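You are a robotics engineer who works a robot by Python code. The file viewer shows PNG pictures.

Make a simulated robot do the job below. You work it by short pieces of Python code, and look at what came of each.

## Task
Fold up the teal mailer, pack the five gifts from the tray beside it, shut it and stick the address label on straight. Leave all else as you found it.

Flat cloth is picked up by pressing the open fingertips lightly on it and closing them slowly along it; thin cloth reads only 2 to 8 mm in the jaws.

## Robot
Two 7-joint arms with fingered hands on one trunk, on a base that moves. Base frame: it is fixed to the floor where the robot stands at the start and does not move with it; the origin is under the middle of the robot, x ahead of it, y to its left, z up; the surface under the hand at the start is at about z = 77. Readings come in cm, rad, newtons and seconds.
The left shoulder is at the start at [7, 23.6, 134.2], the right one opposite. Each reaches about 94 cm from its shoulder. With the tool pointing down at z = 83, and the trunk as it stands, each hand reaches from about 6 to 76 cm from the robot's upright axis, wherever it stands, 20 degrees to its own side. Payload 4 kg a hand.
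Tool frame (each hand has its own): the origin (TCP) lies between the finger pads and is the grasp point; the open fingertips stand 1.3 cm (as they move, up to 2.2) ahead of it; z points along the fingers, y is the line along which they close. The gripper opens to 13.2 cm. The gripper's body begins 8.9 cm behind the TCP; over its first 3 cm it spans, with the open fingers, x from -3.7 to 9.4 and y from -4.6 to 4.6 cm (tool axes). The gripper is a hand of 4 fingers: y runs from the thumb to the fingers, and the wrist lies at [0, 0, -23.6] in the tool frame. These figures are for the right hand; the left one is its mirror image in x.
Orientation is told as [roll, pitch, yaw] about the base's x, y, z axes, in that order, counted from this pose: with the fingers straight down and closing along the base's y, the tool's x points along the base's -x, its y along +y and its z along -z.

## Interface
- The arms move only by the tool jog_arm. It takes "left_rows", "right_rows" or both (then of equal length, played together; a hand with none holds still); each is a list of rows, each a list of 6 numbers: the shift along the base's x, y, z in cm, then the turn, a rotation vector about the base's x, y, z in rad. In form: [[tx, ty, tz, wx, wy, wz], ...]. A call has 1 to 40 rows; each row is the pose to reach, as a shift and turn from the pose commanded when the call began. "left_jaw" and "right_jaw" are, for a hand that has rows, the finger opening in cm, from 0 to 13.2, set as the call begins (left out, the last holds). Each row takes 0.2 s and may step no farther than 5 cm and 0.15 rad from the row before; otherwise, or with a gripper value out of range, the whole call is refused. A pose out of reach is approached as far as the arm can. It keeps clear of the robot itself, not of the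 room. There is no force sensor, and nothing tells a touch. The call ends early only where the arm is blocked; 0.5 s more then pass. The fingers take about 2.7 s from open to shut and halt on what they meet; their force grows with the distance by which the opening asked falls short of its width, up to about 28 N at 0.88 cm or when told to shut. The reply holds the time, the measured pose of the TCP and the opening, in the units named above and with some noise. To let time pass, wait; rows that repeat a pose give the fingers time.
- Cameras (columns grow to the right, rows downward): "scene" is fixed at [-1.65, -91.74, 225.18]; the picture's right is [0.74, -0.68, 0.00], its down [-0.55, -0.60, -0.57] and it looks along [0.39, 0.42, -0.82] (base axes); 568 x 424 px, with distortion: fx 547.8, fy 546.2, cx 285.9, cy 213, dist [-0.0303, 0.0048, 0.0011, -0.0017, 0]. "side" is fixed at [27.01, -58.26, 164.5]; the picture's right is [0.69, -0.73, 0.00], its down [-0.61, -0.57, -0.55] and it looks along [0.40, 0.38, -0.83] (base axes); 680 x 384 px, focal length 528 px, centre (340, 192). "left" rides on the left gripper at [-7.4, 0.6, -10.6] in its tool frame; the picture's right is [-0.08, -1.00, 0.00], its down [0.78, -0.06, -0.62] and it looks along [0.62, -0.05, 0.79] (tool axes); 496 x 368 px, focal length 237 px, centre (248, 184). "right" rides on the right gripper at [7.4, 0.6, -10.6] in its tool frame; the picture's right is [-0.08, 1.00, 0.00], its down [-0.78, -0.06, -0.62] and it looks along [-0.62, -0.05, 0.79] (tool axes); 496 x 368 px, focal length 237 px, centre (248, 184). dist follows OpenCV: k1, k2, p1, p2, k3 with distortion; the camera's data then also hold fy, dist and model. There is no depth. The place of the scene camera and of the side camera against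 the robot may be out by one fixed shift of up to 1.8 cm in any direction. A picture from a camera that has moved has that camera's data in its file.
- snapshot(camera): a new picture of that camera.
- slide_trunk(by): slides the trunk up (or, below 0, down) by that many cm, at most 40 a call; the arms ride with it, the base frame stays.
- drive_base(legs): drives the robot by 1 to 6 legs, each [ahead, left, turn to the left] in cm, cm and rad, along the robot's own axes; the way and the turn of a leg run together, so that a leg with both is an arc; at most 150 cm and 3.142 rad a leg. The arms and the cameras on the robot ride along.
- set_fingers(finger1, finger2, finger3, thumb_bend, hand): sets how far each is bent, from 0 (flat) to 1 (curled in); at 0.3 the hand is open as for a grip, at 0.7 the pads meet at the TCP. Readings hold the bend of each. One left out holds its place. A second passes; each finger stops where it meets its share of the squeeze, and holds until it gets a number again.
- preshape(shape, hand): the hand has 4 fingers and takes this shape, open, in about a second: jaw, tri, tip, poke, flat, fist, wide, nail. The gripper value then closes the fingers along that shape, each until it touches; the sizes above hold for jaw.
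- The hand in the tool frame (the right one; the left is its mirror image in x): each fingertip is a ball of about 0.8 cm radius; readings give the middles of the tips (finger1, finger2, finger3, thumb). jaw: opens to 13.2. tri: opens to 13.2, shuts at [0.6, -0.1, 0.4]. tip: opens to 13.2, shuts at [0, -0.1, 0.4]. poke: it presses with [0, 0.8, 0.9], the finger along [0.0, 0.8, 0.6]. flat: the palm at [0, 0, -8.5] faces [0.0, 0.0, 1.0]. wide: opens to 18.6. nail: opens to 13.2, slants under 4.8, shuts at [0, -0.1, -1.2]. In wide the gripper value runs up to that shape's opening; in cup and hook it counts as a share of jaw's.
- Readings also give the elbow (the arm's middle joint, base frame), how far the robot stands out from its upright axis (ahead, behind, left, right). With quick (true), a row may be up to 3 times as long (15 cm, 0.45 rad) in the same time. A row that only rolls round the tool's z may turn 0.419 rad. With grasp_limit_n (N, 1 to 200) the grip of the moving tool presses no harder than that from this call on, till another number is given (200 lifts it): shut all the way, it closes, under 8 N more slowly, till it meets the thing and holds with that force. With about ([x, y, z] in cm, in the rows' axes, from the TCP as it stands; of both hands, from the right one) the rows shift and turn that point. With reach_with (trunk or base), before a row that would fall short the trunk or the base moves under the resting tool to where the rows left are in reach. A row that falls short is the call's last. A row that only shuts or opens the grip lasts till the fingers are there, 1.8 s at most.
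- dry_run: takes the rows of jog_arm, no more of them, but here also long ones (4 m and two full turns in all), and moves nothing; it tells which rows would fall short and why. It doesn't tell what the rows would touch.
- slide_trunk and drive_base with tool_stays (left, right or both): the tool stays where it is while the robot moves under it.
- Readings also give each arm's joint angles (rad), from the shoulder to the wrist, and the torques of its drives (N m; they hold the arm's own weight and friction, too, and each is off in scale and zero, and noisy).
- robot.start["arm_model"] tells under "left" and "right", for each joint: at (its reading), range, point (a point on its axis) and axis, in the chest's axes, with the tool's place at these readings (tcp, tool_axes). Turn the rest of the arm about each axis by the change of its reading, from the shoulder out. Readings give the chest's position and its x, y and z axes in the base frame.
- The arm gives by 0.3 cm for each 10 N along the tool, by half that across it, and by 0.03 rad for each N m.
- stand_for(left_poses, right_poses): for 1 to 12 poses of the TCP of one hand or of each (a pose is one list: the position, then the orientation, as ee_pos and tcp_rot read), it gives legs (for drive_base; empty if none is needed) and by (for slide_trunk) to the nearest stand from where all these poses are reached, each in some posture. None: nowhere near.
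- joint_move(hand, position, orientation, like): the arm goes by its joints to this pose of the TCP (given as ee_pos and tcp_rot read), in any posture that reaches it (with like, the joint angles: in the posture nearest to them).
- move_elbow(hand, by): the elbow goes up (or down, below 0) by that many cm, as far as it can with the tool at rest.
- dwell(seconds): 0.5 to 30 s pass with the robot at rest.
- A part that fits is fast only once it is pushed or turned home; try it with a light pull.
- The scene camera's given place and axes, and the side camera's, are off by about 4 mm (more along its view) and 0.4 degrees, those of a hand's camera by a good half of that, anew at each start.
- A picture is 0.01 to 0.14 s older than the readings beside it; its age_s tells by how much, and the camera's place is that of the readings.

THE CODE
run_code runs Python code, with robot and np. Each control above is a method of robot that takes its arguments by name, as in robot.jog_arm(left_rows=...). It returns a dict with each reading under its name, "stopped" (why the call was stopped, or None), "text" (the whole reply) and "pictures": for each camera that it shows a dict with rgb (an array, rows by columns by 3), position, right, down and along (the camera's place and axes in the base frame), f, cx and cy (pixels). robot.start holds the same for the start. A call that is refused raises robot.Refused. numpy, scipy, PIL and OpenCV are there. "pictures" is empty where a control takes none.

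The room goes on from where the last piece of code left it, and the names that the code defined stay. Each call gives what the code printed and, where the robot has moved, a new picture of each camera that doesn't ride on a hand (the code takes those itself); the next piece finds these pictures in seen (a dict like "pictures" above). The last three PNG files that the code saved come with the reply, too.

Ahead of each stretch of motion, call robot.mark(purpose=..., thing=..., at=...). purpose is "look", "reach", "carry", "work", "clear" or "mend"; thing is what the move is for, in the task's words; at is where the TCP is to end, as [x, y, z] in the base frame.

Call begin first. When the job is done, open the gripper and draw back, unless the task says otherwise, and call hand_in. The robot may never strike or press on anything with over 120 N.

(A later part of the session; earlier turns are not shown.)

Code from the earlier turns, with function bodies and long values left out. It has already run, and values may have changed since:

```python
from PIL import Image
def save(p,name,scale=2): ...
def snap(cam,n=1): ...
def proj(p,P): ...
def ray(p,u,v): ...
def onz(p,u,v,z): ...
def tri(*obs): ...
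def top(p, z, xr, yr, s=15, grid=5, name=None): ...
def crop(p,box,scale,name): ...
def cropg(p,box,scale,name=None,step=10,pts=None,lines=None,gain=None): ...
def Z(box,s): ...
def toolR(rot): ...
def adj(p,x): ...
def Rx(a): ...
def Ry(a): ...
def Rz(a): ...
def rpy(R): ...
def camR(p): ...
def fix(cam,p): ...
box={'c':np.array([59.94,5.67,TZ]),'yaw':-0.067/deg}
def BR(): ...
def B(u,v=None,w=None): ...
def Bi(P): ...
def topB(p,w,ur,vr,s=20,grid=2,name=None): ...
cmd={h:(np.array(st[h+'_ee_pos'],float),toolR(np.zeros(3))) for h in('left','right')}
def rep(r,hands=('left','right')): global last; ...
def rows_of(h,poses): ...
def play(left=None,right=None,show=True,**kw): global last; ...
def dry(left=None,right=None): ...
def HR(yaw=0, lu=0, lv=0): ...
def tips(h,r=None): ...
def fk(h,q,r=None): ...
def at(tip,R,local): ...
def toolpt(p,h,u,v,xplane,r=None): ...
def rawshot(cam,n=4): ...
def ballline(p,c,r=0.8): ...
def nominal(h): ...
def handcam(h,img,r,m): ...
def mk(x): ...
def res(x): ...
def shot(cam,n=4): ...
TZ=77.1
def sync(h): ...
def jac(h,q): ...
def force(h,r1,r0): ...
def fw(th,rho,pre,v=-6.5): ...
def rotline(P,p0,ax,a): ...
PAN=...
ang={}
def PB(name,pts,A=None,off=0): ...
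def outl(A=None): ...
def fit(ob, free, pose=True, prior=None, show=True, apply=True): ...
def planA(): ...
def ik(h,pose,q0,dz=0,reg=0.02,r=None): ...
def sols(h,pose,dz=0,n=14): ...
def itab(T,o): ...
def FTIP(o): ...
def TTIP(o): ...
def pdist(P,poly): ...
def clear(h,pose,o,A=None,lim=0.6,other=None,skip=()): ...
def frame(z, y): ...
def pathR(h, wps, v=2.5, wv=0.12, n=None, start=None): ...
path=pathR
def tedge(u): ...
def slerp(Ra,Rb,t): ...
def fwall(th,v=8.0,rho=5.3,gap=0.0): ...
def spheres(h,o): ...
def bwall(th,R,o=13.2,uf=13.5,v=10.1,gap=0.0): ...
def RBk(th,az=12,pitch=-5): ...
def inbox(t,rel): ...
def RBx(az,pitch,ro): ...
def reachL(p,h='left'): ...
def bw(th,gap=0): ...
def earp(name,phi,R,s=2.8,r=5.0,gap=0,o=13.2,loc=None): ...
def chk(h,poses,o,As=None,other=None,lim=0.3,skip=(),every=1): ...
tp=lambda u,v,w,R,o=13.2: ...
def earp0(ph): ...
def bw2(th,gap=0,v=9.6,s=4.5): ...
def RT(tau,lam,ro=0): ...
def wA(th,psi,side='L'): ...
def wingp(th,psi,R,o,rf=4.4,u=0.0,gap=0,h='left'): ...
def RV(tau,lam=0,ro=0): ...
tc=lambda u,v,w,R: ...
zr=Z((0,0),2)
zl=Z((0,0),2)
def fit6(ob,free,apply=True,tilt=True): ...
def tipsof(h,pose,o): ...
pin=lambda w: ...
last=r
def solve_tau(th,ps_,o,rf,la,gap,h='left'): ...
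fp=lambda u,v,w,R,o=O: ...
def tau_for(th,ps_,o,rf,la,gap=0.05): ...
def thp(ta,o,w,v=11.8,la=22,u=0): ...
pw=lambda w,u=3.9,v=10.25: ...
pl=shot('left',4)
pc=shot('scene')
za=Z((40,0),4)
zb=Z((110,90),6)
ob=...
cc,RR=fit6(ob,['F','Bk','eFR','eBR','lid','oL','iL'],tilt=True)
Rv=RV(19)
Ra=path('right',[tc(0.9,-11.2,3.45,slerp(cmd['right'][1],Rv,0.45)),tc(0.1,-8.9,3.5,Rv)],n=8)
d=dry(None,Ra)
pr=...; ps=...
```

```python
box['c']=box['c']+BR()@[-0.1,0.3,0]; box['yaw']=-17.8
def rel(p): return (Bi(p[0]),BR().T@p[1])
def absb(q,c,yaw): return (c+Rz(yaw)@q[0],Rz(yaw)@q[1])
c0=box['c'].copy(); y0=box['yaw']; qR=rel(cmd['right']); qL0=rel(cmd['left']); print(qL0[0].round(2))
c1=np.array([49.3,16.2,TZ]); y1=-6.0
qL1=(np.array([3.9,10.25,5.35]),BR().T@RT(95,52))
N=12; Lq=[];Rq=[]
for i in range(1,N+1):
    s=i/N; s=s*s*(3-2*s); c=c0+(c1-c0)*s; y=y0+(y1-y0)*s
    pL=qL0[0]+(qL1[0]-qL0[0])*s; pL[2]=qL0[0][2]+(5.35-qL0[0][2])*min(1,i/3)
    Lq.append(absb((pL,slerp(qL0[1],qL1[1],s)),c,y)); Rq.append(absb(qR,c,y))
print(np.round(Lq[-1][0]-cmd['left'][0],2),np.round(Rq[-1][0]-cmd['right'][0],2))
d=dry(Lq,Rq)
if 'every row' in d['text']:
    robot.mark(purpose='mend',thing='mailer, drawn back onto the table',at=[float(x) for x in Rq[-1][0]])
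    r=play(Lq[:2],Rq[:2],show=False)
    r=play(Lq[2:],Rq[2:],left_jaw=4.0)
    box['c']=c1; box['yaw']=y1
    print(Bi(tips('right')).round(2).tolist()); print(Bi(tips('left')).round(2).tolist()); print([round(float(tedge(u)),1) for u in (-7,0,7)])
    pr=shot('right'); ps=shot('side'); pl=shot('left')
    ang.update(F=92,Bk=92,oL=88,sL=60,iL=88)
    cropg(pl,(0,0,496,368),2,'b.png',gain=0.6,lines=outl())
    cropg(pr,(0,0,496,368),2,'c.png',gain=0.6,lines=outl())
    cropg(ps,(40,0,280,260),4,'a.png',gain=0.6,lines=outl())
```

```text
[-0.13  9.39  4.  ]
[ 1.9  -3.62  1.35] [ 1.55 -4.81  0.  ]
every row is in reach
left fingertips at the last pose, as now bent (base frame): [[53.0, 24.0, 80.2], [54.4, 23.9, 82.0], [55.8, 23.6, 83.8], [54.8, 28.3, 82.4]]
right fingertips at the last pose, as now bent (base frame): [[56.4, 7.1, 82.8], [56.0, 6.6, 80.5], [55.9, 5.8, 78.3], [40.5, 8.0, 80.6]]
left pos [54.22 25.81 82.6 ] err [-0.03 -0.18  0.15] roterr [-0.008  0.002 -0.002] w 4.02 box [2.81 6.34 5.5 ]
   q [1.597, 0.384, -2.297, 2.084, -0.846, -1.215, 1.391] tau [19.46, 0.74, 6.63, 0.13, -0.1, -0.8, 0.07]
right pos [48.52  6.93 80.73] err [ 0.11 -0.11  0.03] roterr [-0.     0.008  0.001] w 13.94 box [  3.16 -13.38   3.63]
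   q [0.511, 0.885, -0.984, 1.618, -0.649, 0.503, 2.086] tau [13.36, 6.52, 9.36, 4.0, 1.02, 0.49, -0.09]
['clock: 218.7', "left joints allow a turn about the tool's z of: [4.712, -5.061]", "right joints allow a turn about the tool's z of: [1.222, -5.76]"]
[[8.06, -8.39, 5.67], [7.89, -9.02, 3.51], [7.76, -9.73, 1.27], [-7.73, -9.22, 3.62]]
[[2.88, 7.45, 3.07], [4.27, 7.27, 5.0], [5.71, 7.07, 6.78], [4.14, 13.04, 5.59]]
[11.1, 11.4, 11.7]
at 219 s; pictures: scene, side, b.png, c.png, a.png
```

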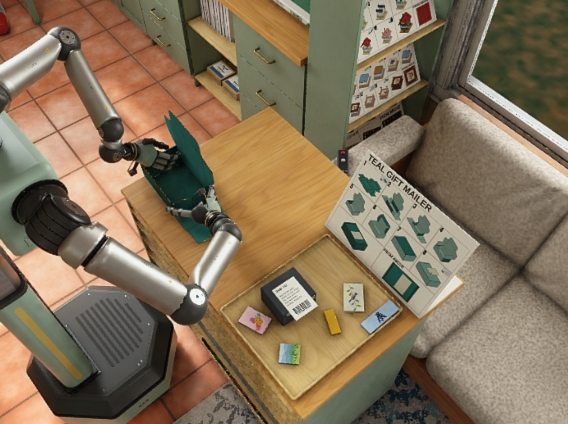

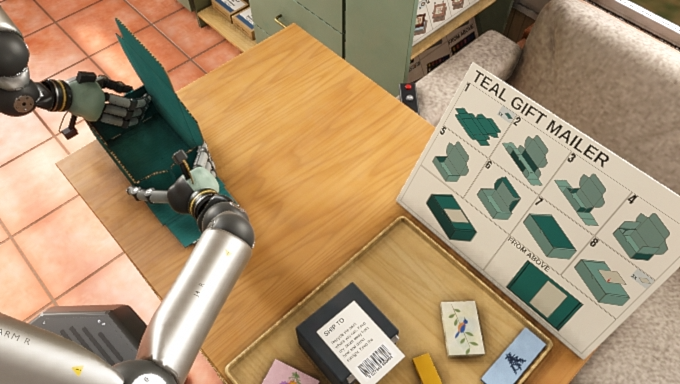

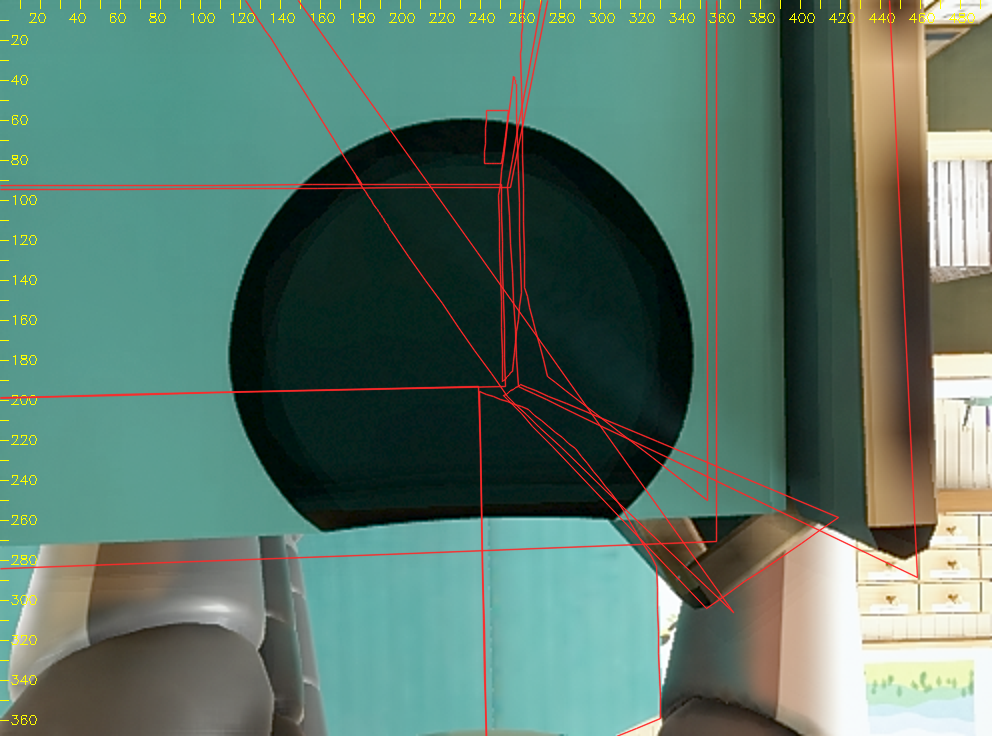

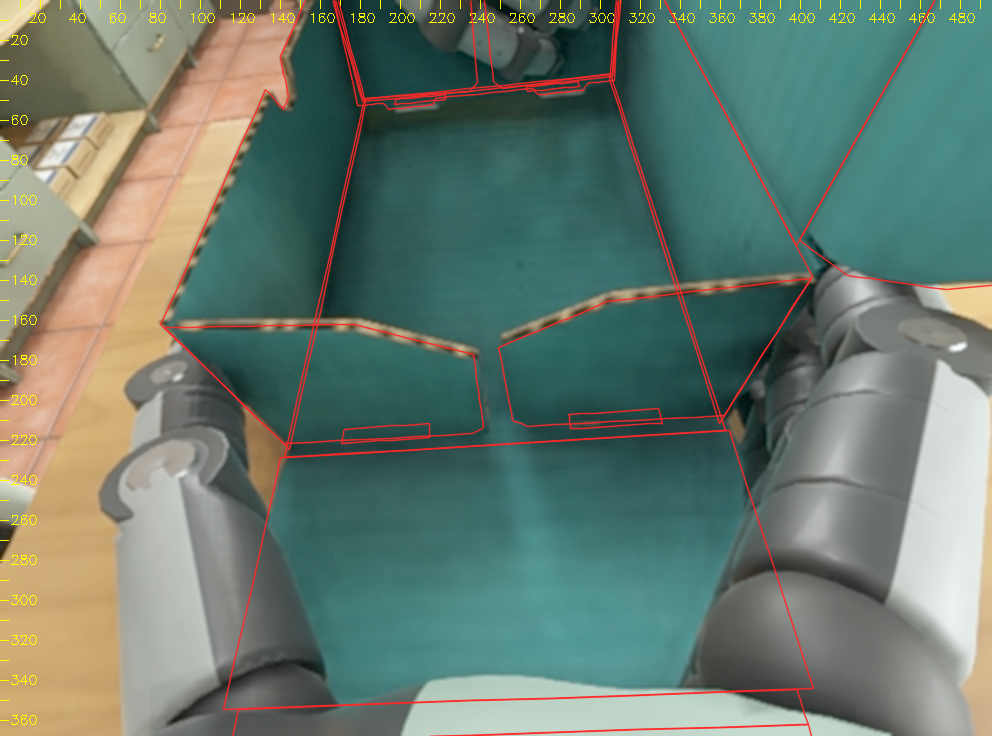

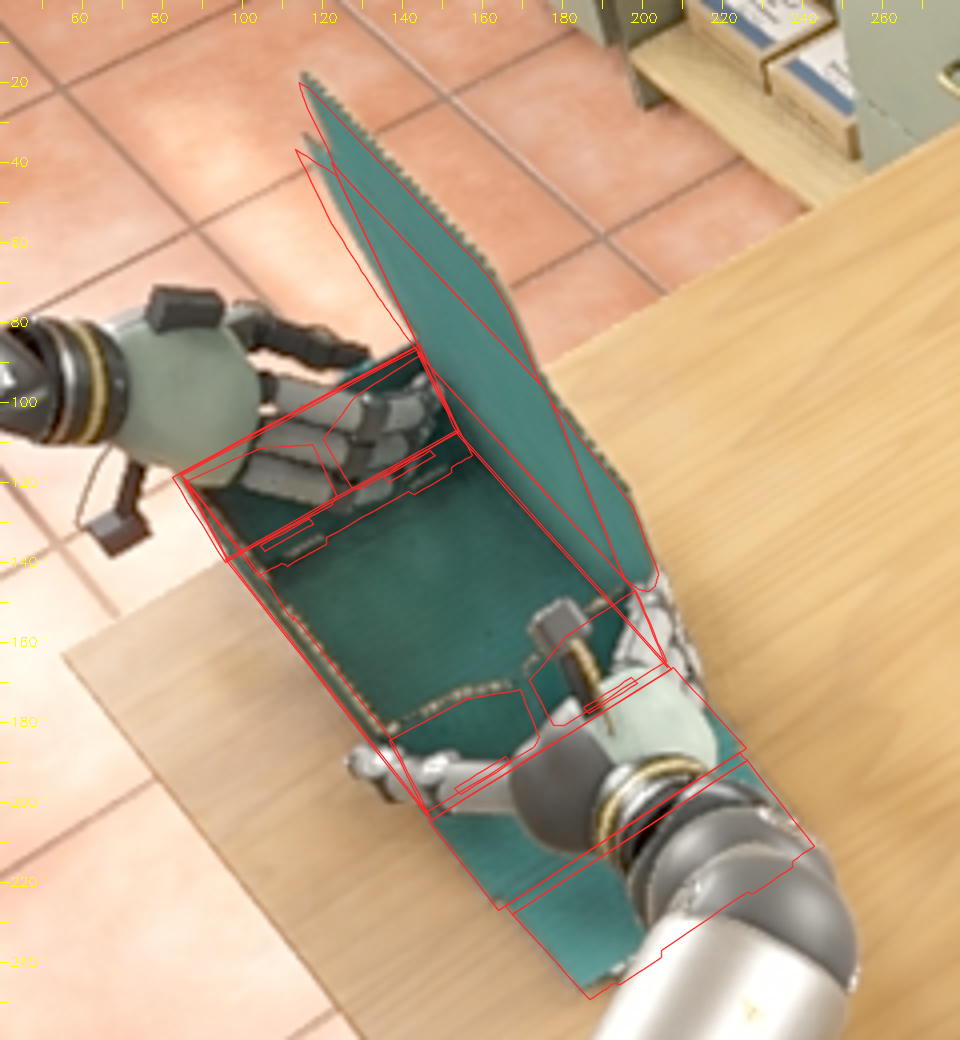

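```python
Rp4=RT(95,52)
pw=lambda w,u=3.9,v=10.3:(B([u,v,w]),Rp4)
robot.mark(purpose='work',thing='top of the left side wall of the mailer',at=[float(x) for x in pw(3.4)[0]])
r0=last; ims=[]
for i,w in enumerate((4.5,3.9,3.4)):
    kw={'left_jaw':2.4,'grasp_limit_n':18} if i==0 else {}
    r=play(path('left',[pw(w)],n=3 if i==0 else 2),show=False,**kw); e=np.array(r['left_ee_pos'])-cmd['left'][0]
    print(w,e.round(2),force('left',r,r0).round(1),r['stopped'],r['left_width'],Bi(tips('left')).round(2).tolist())
    pl=shot('left',3); ims.append(cropg(pl,(250,200,496,368),2,gain=0.6))
    if e[2]>0.5: break
rep(r)
Image.fromarray(np.vstack(ims)).save('b.png')
pr=shot('right',8); ps=shot('side')
cropg(pr,(170,0,320,70),7,'c.png',gain=0.4)
cropg(ps,(40,50,200,170),6,'a.png',gain=0.6)
```

```text
4.5 [-0.07  0.04  0.19] [-0.  -0.4  1.2] None 2.84 [[2.85, 7.96, 2.42], [4.17, 8.58, 4.29], [5.6, 8.26, 6.14], [3.87, 12.21, 4.81]]
3.9 [ 0.04 -0.07  0.09] [-0.8  0.2  1.9] None 2.19 [[2.88, 8.22, 1.72], [4.37, 8.59, 3.52], [5.74, 8.54, 5.52], [4.22, 12.16, 3.97]]
3.4 [-0.1 -0.1  0. ] [-0.5 -1.   2.9] None 2.14 [[2.74, 8.18, 1.13], [4.23, 8.54, 2.93], [5.65, 8.43, 4.78], [4.09, 12.11, 3.38]]
left pos [54.16 25.94 80.5 ] err [-0.1 -0.1  0. ] roterr [-0.008  0.002 -0.004] w 2.14 box [ 3.82 10.19  3.4 ]
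   q [1.6, 0.337, -2.384, 2.046, -0.719, -1.216, 1.353] tau [17.99, 1.61, 6.33, -0.22, -0.41, -0.31, 0.11]
right pos [48.53  6.97 80.8 ] err [ 0.12 -0.07  0.1 ] roterr [ 0.002  0.006 -0.001] w 13.86 box [ 0.2  -9.26  3.7 ]
   q [0.508, 0.885, -0.983, 1.621, -0.646, 0.499, 2.087] tau [13.24, 6.59, 9.05, 3.93, 0.87, 0.66, -0.14]
['clock: 221.8', "left joints allow a turn about the tool's z of: [4.712, -5.061]"]
at 222 s; pictures: scene, side, b.png, c.png, a.png
```

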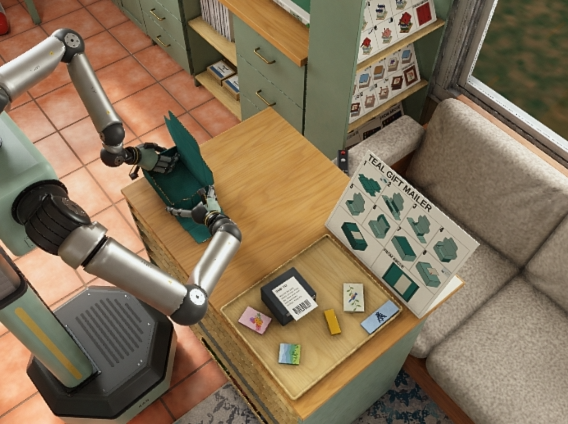

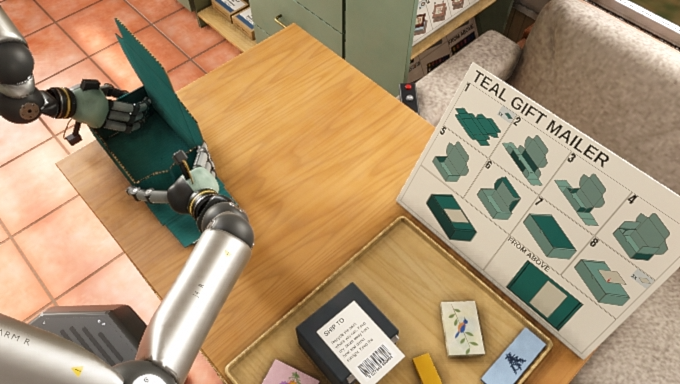

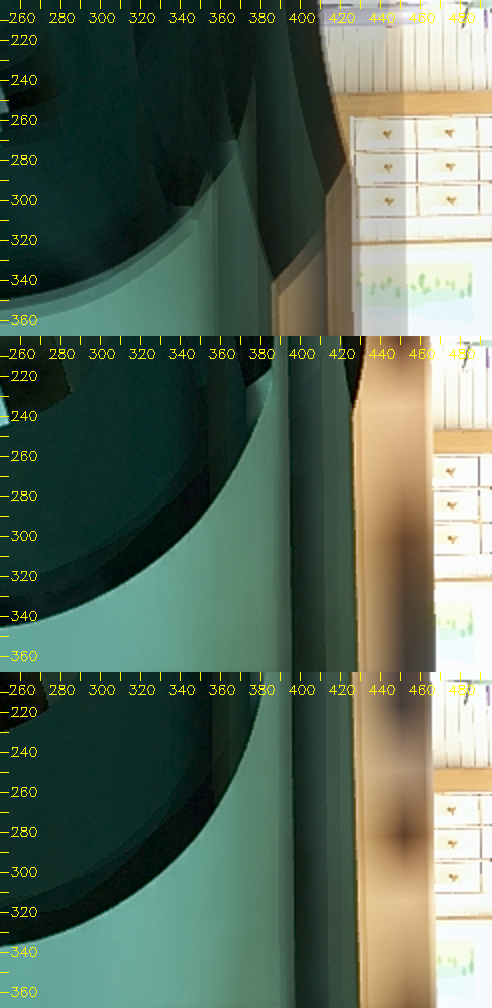

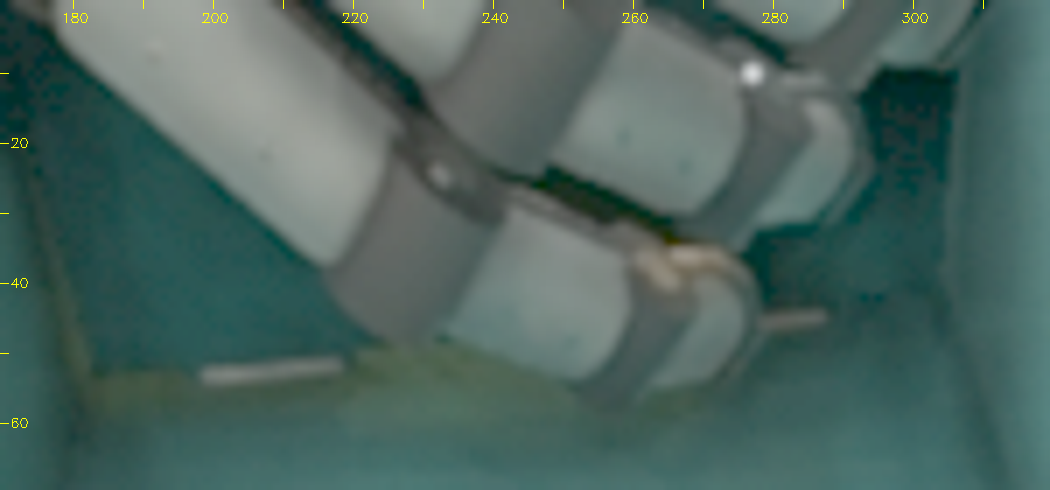

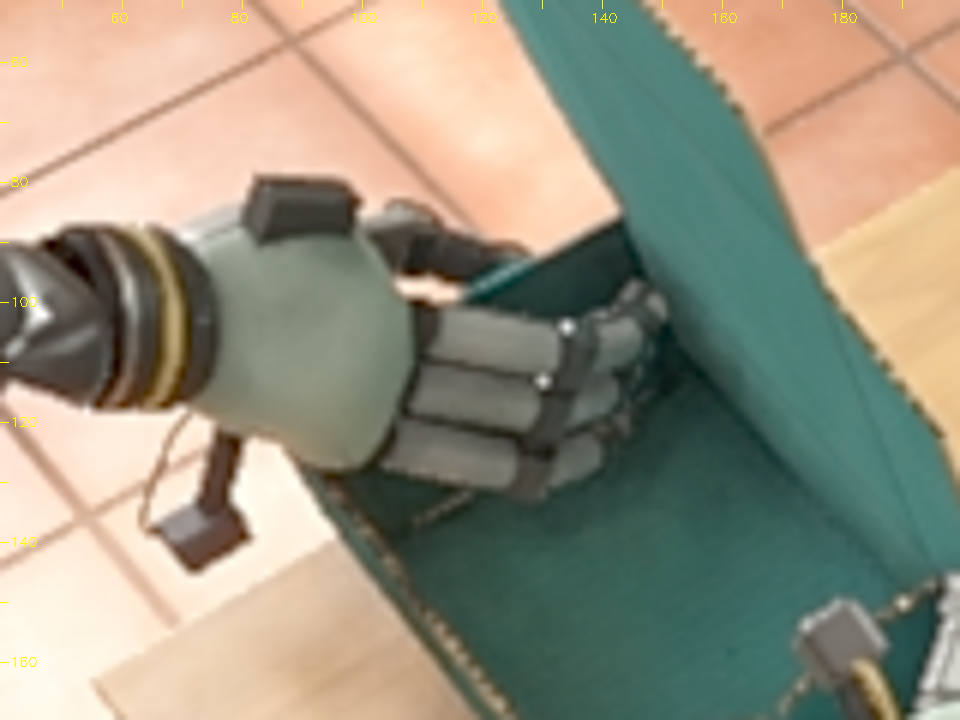

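```python
pr1=pr
r=play([cmd['left']]*5,left_jaw=0.0); print(r['left_bend'],Bi(tips('left')).round(2).tolist(),force('left',r,r0).round(1))
pr=shot('right',8); ps=shot('side',8); pl=shot('left')
a=cropg(pr1,(170,20,320,70),7,gain=0.4); b=cropg(pr,(170,20,320,70),7,gain=0.4); Image.fromarray(np.vstack([a,b])).save('c.png')
cropg(ps,(70,70,170,150),10,'a.png',gain=0.5)
cropg(pl,(0,0,496,368),2,'b.png',gain=0.4)
```

```text
left pos [54.36 26.25 80.45] err [ 0.1   0.21 -0.05] roterr [0.002 0.012 0.011] w 1.27 box [ 3.98 10.52  3.35]
   q [1.581, 0.354, -2.349, 2.035, -0.766, -1.211, 1.361] tau [18.07, -0.66, 6.79, 0.88, 0.37, -0.29, 0.05]
['clock: 223.5', "left joints allow a turn about the tool's z of: [4.712, -5.061]"]
[0.68, 0.7, 0.71, 0.66] [[2.91, 9.51, 1.24], [4.35, 9.55, 2.94], [5.59, 9.63, 4.88], [4.13, 11.9, 3.37]] [0.2 2.8 2.6]
at 223 s; pictures: scene, side, c.png, a.png, b.png
```

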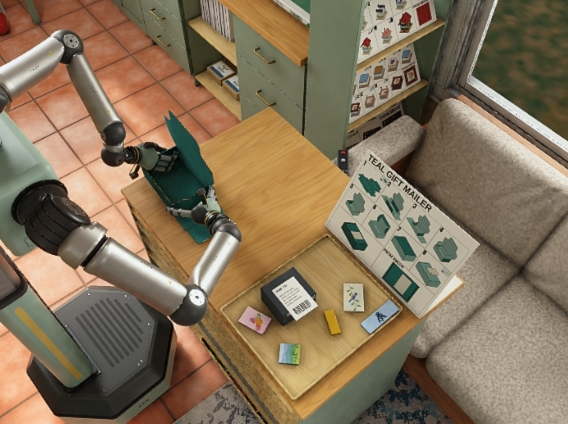

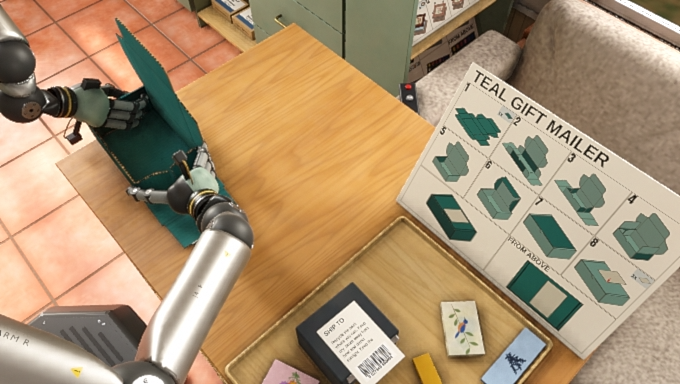

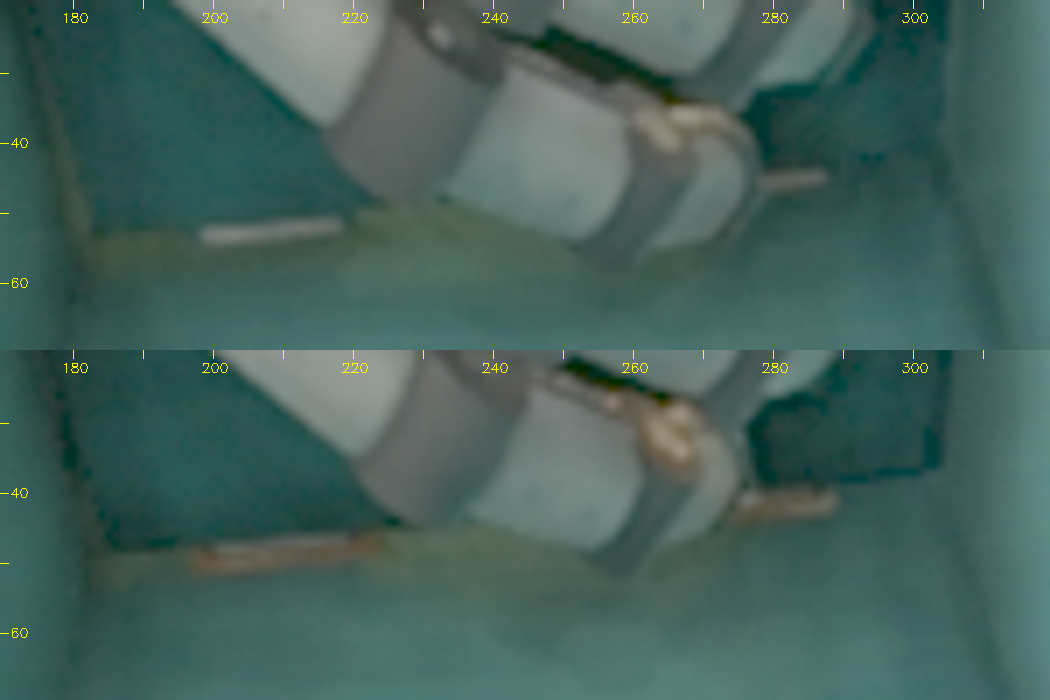

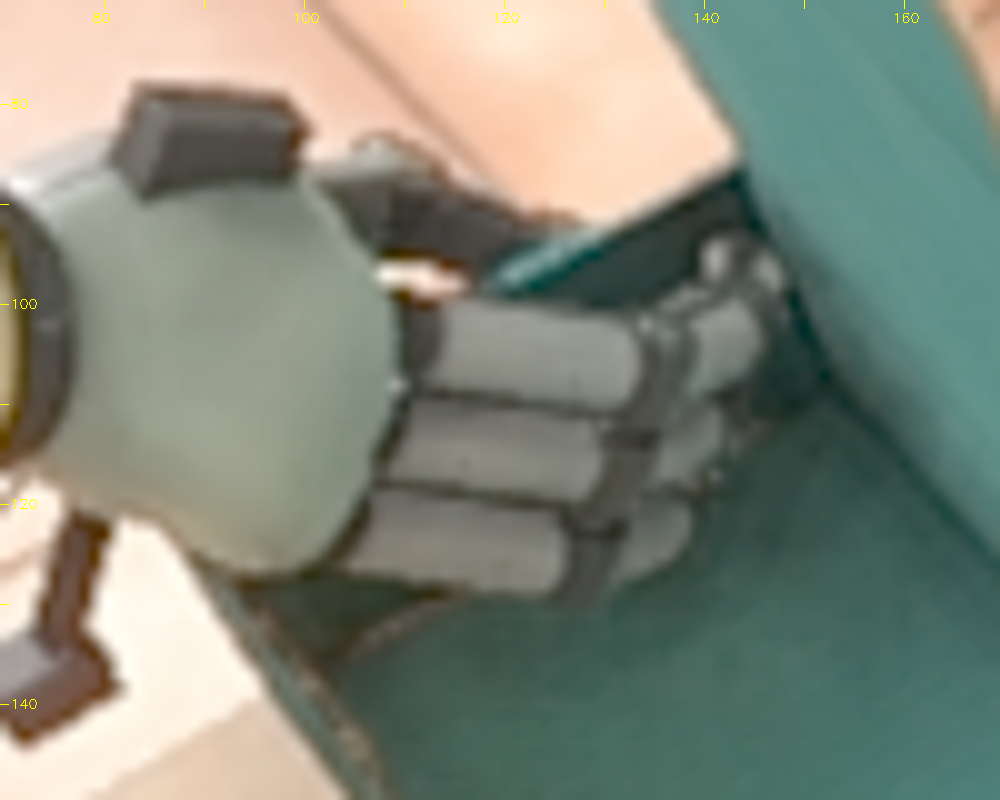

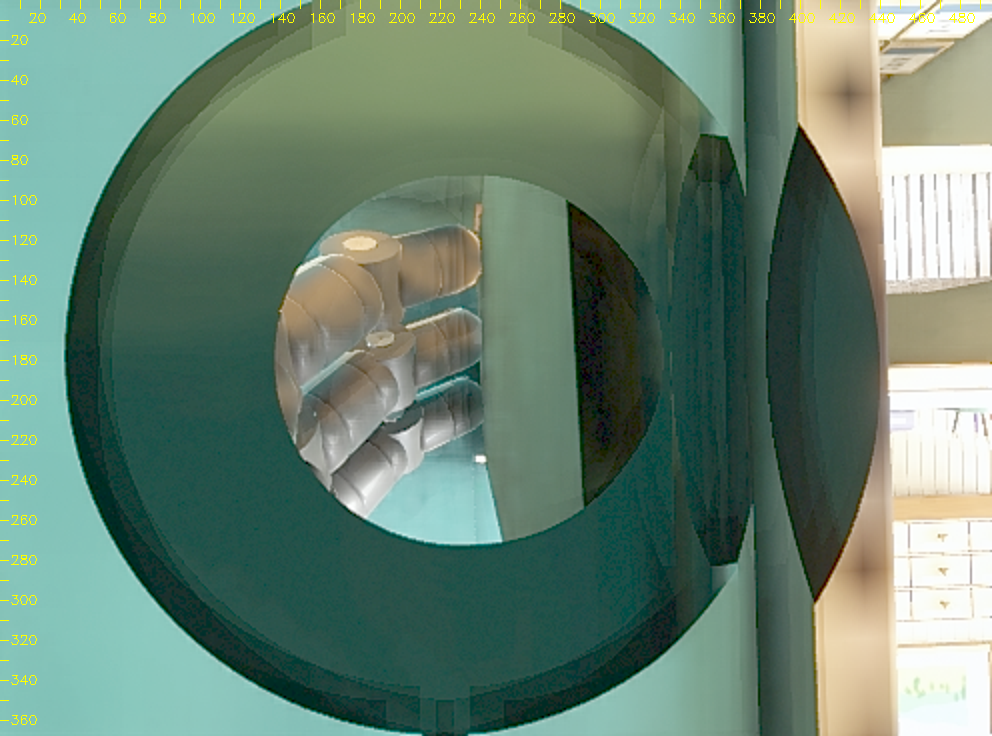

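```python
pr1=pr
r=play([pw(3.5,v=10.5)]*3,left_jaw=2.8); print(Bi(tips('left')).round(2).tolist())
pr=shot('right',8); ps=shot('side',8); pl=shot('left')
a=cropg(pr1,(170,20,320,70),7,gain=0.4); b=cropg(pr,(170,20,320,70),7,gain=0.4); Image.fromarray(np.vstack([a,b])).save('c.png')
cropg(ps,(70,70,170,150),10,'a.png',gain=0.5)
```

```text
left pos [54.33 26.17 80.7 ] err [ 0.05 -0.06  0.1 ] roterr [-0.005  0.008  0.   ] w 2.76 box [ 3.96 10.44  3.6 ]
   q [1.604, 0.342, -2.382, 2.047, -0.723, -1.211, 1.353] tau [18.87, 0.61, 5.87, 0.12, -0.09, -0.71, 0.09]
['clock: 224.6', "left joints allow a turn about the tool's z of: [4.712, -5.061]"]
[[2.92, 8.36, 1.3], [4.23, 8.59, 3.21], [5.77, 8.62, 4.88], [4.2, 12.59, 3.59]]
at 225 s; pictures: scene, side, c.png, a.png
```

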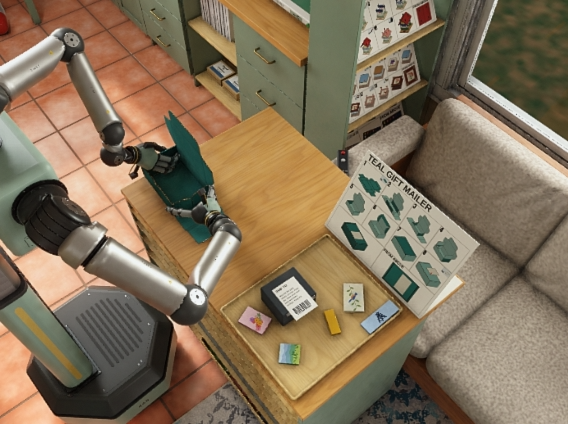

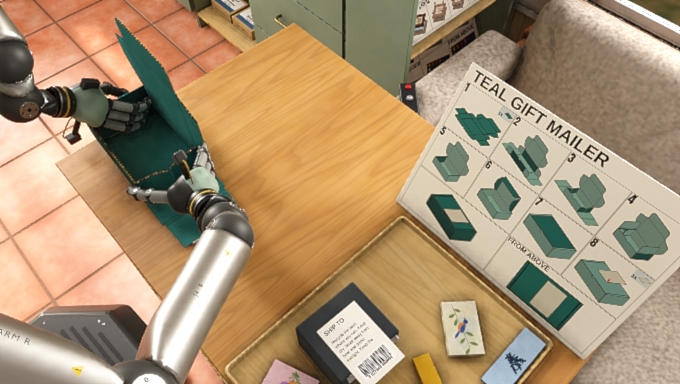

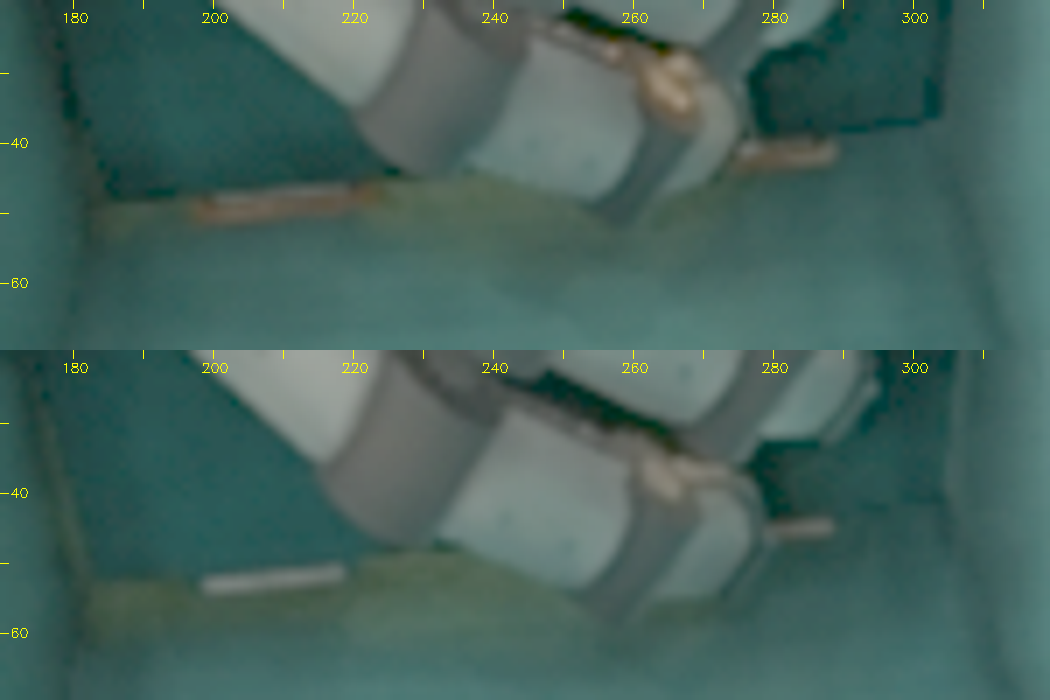

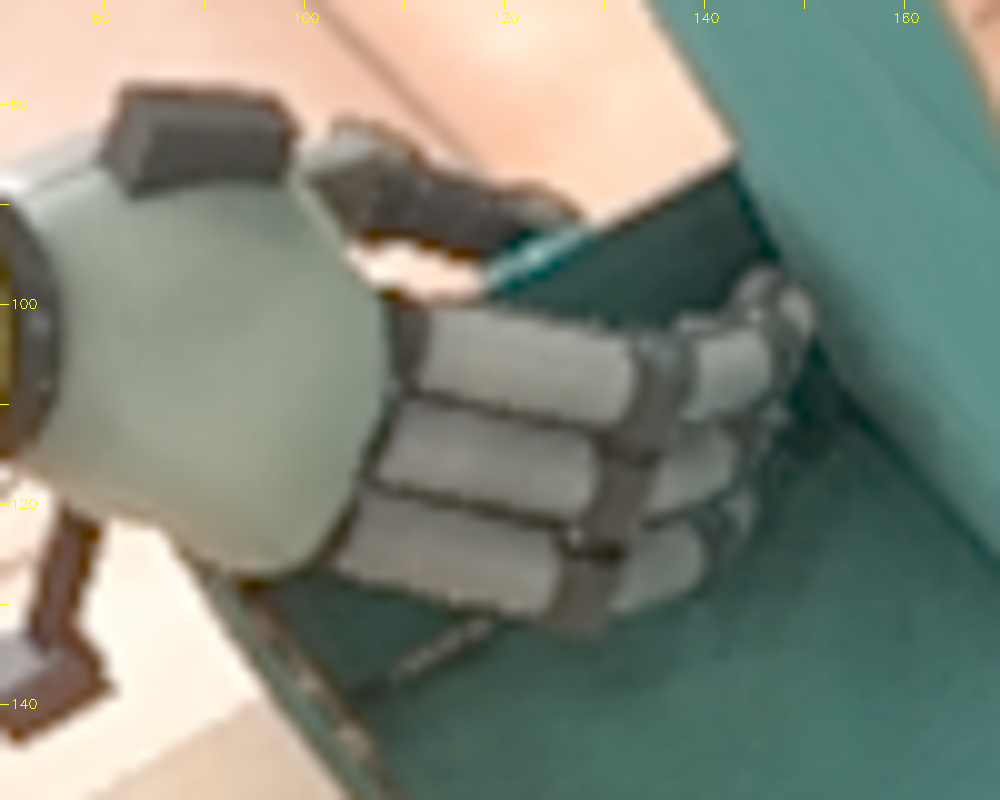

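```python
import inspect
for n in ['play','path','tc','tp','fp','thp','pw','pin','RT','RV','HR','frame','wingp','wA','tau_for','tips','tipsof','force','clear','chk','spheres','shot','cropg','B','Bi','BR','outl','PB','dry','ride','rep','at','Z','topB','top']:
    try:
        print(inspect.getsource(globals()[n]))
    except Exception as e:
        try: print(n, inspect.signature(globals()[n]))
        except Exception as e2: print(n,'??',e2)
print(ang, box)
print(PAN)
```

```text
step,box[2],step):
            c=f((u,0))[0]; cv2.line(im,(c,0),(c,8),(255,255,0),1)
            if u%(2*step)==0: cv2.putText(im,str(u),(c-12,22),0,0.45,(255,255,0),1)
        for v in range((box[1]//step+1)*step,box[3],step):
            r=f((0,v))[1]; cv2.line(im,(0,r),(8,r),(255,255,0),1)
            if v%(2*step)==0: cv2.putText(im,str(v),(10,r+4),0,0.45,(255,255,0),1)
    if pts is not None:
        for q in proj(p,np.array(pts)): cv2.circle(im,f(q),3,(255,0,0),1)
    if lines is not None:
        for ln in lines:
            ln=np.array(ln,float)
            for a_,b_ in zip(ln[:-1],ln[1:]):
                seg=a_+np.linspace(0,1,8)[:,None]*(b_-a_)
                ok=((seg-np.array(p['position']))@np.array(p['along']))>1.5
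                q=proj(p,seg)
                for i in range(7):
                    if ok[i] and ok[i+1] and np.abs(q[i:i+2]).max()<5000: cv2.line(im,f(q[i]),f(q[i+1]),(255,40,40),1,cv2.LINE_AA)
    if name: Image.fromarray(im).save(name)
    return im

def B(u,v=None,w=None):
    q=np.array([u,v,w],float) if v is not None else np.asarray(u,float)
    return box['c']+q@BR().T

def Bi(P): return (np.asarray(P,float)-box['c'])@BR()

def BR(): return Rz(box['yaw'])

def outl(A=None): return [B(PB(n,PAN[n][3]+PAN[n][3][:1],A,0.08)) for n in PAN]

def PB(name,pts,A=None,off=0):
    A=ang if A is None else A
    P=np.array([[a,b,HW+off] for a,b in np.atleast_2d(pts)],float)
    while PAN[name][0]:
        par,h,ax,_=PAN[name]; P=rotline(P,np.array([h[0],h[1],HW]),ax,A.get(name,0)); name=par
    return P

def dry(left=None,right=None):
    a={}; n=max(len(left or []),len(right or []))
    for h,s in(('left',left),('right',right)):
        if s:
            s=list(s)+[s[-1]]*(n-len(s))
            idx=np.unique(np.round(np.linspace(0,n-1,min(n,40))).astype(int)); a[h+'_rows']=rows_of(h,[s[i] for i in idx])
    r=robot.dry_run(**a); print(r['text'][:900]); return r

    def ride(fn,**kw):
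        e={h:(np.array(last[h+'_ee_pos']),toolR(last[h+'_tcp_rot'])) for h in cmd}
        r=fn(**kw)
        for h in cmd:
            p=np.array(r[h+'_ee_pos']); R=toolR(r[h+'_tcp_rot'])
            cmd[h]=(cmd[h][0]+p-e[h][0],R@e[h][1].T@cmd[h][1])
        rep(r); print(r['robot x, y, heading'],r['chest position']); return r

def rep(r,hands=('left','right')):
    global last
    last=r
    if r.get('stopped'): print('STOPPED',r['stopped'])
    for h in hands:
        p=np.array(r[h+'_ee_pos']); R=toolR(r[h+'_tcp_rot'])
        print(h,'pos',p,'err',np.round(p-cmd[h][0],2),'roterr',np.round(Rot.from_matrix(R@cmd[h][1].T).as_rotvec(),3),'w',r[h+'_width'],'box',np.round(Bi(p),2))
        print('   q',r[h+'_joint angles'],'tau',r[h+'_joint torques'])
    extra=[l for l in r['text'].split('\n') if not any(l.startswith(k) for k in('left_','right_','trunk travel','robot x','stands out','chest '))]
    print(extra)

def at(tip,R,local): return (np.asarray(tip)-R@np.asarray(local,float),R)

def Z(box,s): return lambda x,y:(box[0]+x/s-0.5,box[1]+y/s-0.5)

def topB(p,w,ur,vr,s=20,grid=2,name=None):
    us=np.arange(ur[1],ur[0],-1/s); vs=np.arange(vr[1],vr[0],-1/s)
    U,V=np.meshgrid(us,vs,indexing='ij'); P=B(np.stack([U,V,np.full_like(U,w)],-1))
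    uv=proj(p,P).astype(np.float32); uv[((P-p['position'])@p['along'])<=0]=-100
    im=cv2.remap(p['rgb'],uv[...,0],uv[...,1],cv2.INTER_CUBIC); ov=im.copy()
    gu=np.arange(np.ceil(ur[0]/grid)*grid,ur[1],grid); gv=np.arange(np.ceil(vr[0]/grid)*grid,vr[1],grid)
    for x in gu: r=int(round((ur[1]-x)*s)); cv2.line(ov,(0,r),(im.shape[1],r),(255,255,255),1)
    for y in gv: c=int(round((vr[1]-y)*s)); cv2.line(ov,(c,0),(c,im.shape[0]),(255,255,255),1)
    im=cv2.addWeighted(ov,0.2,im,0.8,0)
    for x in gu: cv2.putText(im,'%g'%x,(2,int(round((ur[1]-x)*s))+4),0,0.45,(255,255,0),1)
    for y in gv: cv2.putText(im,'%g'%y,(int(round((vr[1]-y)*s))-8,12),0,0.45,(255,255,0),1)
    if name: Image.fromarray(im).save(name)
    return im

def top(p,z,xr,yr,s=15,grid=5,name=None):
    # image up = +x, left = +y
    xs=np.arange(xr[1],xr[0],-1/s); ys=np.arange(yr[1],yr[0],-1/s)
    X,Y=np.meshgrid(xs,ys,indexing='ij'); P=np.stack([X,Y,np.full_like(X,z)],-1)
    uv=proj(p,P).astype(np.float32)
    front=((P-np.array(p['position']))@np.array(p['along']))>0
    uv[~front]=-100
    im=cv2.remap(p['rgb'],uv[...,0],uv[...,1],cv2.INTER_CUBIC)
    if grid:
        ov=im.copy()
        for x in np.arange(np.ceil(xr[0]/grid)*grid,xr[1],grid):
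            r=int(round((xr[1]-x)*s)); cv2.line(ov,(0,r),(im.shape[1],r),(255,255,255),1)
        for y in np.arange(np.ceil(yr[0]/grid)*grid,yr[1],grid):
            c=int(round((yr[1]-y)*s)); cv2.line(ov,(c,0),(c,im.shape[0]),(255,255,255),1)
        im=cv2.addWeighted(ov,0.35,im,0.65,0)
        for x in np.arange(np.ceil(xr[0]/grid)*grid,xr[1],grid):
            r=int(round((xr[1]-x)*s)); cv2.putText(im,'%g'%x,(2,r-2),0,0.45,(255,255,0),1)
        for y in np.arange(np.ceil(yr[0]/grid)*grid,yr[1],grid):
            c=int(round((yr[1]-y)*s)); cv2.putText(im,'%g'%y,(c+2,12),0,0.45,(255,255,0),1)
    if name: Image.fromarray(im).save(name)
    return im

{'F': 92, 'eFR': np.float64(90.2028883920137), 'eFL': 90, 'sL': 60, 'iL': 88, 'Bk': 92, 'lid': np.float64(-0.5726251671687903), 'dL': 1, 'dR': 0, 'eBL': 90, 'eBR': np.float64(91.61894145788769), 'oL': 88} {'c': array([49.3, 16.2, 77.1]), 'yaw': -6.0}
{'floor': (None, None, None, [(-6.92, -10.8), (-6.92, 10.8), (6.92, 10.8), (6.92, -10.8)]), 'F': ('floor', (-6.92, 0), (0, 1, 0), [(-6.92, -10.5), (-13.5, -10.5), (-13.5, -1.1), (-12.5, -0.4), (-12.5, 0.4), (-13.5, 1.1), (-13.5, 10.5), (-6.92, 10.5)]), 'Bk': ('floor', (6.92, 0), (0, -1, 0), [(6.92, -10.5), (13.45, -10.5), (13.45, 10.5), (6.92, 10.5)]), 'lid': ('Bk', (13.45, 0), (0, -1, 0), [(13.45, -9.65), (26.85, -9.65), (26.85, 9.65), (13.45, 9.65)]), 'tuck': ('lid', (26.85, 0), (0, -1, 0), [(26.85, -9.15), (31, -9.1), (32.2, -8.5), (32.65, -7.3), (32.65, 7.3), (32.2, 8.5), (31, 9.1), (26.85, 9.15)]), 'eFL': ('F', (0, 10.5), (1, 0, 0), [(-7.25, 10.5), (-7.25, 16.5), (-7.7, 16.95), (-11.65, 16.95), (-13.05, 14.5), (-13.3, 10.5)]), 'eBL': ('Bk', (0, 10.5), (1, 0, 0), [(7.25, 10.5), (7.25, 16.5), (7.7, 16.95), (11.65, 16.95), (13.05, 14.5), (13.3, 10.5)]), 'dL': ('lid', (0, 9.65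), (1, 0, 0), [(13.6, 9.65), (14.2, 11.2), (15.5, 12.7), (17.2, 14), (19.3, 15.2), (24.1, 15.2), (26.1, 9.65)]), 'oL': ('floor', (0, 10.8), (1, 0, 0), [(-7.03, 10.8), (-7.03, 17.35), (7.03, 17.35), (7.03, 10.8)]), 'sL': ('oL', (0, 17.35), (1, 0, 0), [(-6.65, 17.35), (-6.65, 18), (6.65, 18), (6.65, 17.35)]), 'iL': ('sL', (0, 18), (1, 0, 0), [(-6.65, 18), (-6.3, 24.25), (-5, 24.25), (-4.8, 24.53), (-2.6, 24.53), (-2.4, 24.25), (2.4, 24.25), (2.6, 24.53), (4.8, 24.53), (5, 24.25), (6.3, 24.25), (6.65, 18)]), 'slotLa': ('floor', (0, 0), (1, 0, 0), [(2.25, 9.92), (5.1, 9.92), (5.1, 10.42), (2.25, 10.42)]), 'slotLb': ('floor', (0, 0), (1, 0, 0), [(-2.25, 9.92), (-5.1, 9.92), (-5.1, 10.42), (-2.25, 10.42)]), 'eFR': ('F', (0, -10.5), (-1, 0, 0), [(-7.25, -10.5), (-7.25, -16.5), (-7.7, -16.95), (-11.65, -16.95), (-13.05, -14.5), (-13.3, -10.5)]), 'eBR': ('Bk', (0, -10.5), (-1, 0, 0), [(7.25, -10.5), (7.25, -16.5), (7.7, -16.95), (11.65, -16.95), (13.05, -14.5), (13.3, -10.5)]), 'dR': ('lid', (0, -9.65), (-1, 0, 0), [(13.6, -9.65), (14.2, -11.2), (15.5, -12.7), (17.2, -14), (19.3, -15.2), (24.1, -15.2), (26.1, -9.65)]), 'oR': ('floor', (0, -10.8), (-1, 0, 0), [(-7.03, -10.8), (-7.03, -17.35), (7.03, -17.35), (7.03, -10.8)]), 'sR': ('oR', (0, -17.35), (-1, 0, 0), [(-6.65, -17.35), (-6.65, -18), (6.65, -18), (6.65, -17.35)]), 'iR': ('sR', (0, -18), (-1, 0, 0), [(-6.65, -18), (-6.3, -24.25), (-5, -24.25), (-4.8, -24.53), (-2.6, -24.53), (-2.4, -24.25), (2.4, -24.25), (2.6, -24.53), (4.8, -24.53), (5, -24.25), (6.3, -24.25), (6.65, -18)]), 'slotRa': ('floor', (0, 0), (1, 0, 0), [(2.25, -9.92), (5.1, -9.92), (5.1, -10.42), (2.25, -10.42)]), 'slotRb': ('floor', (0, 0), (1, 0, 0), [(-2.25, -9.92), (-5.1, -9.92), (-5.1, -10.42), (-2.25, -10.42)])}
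at 225 s; pictures: none, as the robot has not moved
```

```python
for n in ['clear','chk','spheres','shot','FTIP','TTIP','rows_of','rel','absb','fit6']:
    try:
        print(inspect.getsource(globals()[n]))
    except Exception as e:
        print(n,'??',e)
P={c:shot(c,'n_'+c) for c in ['scene','side','left','right']}
print(last['text'])
```

```text
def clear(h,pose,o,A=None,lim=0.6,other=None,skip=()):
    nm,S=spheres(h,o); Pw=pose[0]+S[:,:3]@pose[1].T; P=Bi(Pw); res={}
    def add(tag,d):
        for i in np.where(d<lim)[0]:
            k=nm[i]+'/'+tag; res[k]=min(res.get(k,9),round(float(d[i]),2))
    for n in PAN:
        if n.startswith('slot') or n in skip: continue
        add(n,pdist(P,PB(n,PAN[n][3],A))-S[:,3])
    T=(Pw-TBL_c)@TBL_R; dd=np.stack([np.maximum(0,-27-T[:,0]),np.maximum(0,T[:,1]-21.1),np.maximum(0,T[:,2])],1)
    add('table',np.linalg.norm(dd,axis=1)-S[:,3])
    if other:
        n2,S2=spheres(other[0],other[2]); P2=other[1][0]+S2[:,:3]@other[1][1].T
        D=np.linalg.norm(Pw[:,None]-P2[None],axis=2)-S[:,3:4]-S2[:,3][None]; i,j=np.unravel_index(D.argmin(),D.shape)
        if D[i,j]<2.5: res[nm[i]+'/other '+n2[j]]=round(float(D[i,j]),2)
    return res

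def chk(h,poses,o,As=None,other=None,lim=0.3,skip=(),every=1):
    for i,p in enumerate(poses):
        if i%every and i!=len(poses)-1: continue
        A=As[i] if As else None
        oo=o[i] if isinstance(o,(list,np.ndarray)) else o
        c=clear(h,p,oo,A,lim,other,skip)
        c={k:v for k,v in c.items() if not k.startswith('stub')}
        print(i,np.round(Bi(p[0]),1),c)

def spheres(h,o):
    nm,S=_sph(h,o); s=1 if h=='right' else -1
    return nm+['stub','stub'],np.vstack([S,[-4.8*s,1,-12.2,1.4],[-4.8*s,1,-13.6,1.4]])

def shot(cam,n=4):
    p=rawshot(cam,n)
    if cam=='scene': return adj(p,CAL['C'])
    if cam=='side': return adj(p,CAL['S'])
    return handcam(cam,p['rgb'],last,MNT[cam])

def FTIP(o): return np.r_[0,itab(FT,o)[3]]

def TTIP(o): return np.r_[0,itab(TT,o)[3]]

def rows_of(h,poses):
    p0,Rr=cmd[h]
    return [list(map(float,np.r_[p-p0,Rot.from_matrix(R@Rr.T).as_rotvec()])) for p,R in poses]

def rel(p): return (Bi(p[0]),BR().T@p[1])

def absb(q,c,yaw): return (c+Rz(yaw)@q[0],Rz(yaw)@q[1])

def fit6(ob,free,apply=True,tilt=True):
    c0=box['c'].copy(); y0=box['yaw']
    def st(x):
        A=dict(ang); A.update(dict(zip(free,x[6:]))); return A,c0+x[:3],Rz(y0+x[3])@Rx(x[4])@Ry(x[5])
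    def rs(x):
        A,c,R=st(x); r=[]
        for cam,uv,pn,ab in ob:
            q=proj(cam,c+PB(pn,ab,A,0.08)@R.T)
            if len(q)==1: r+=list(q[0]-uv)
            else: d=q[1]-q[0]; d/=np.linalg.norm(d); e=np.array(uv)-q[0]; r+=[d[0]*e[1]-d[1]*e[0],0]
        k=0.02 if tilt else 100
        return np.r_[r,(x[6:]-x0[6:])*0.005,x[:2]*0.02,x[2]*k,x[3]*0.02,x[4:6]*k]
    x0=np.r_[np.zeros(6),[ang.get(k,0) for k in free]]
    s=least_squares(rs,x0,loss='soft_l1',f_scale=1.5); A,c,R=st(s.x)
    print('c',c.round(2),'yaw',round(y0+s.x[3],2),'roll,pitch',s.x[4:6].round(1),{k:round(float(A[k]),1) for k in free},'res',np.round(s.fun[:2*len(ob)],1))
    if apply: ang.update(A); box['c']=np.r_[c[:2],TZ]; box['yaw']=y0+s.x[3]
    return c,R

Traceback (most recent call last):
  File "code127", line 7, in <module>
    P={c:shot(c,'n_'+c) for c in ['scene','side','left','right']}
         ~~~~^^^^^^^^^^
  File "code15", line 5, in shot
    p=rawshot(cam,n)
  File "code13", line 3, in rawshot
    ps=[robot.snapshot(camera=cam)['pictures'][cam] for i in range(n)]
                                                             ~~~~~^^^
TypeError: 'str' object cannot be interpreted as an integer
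at 225 s; pictures: none, as the robot has not moved
```

```python
P={c:shot(c) for c in ['scene','side','left','right']}
print(last['text'])
Image.fromarray(P['scene']['rgb']).resize((1136,848),Image.LANCZOS).save('a.png')
Image.fromarray(P['side']['rgb']).resize((1360,768),Image.LANCZOS).save('b.png')
Image.fromarray(P['right']['rgb']).resize((1240,920),Image.LANCZOS).save('c.png')
```

```text
(p, box, scale, name=None, step=10, pts=None, lines=None, gain=None)
clock: 224.6
left_ee_pos: [54.33, 26.17, 80.7]
left_tcp_rot: [-0.131, 0.896, 2.934]
left_width: 2.76
left_shape: jaw
left_bend: [0.62, 0.64, 0.65, 0.61]
left_fingertips: [[-2.31, 2.26, 0.51], [-0.02, 1.88, 0.36], [2.24, 1.71, 0.53], [0.0, -2.14, 0.3]]
left_joint angles: [1.604, 0.342, -2.382, 2.047, -0.723, -1.211, 1.353]
left_joint torques: [18.87, 0.61, 5.87, 0.12, -0.09, -0.71, 0.09]
left_elbow: [40.57, 48.39, 122.1]
right_ee_pos: [48.52, 6.98, 80.79]
right_tcp_rot: [-0.019, 1.239, -1.703]
right_width: 13.83
right_shape: wide
right_bend: [0.25, 0.28, 0.28, 0.27]
right_fingertips: [[2.3, 7.84, 0.23], [-0.02, 7.69, 0.44], [-2.31, 7.59, 0.41], [0.01, -7.92, 0.03]]
right_joint angles: [0.51, 0.885, -0.983, 1.621, -0.648, 0.499, 2.086]
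right_joint torques: [14.08, 6.43, 9.24, 3.69, 0.93, 0.68, -0.05]
right_elbow: [20.32, -33.45, 102.99]
left joints allow a turn about the tool's z of: [4.712, -5.061]
trunk travel left (down, up): [-71.2, 22.8]
robot x, y, heading: [-0.16, 15.28, -0.003]
stands out: [57.5, 28.8, 40.7, 57.1]
chest position: [0.43, 14.95, 123.13]
chest axes: [[1.0, -0.0001, -0.0033], [0.0001, 1.0, 0.0008], [0.0033, -0.0008, 1.0]]
at 225 s; pictures: a.png, b.png, c.png
```

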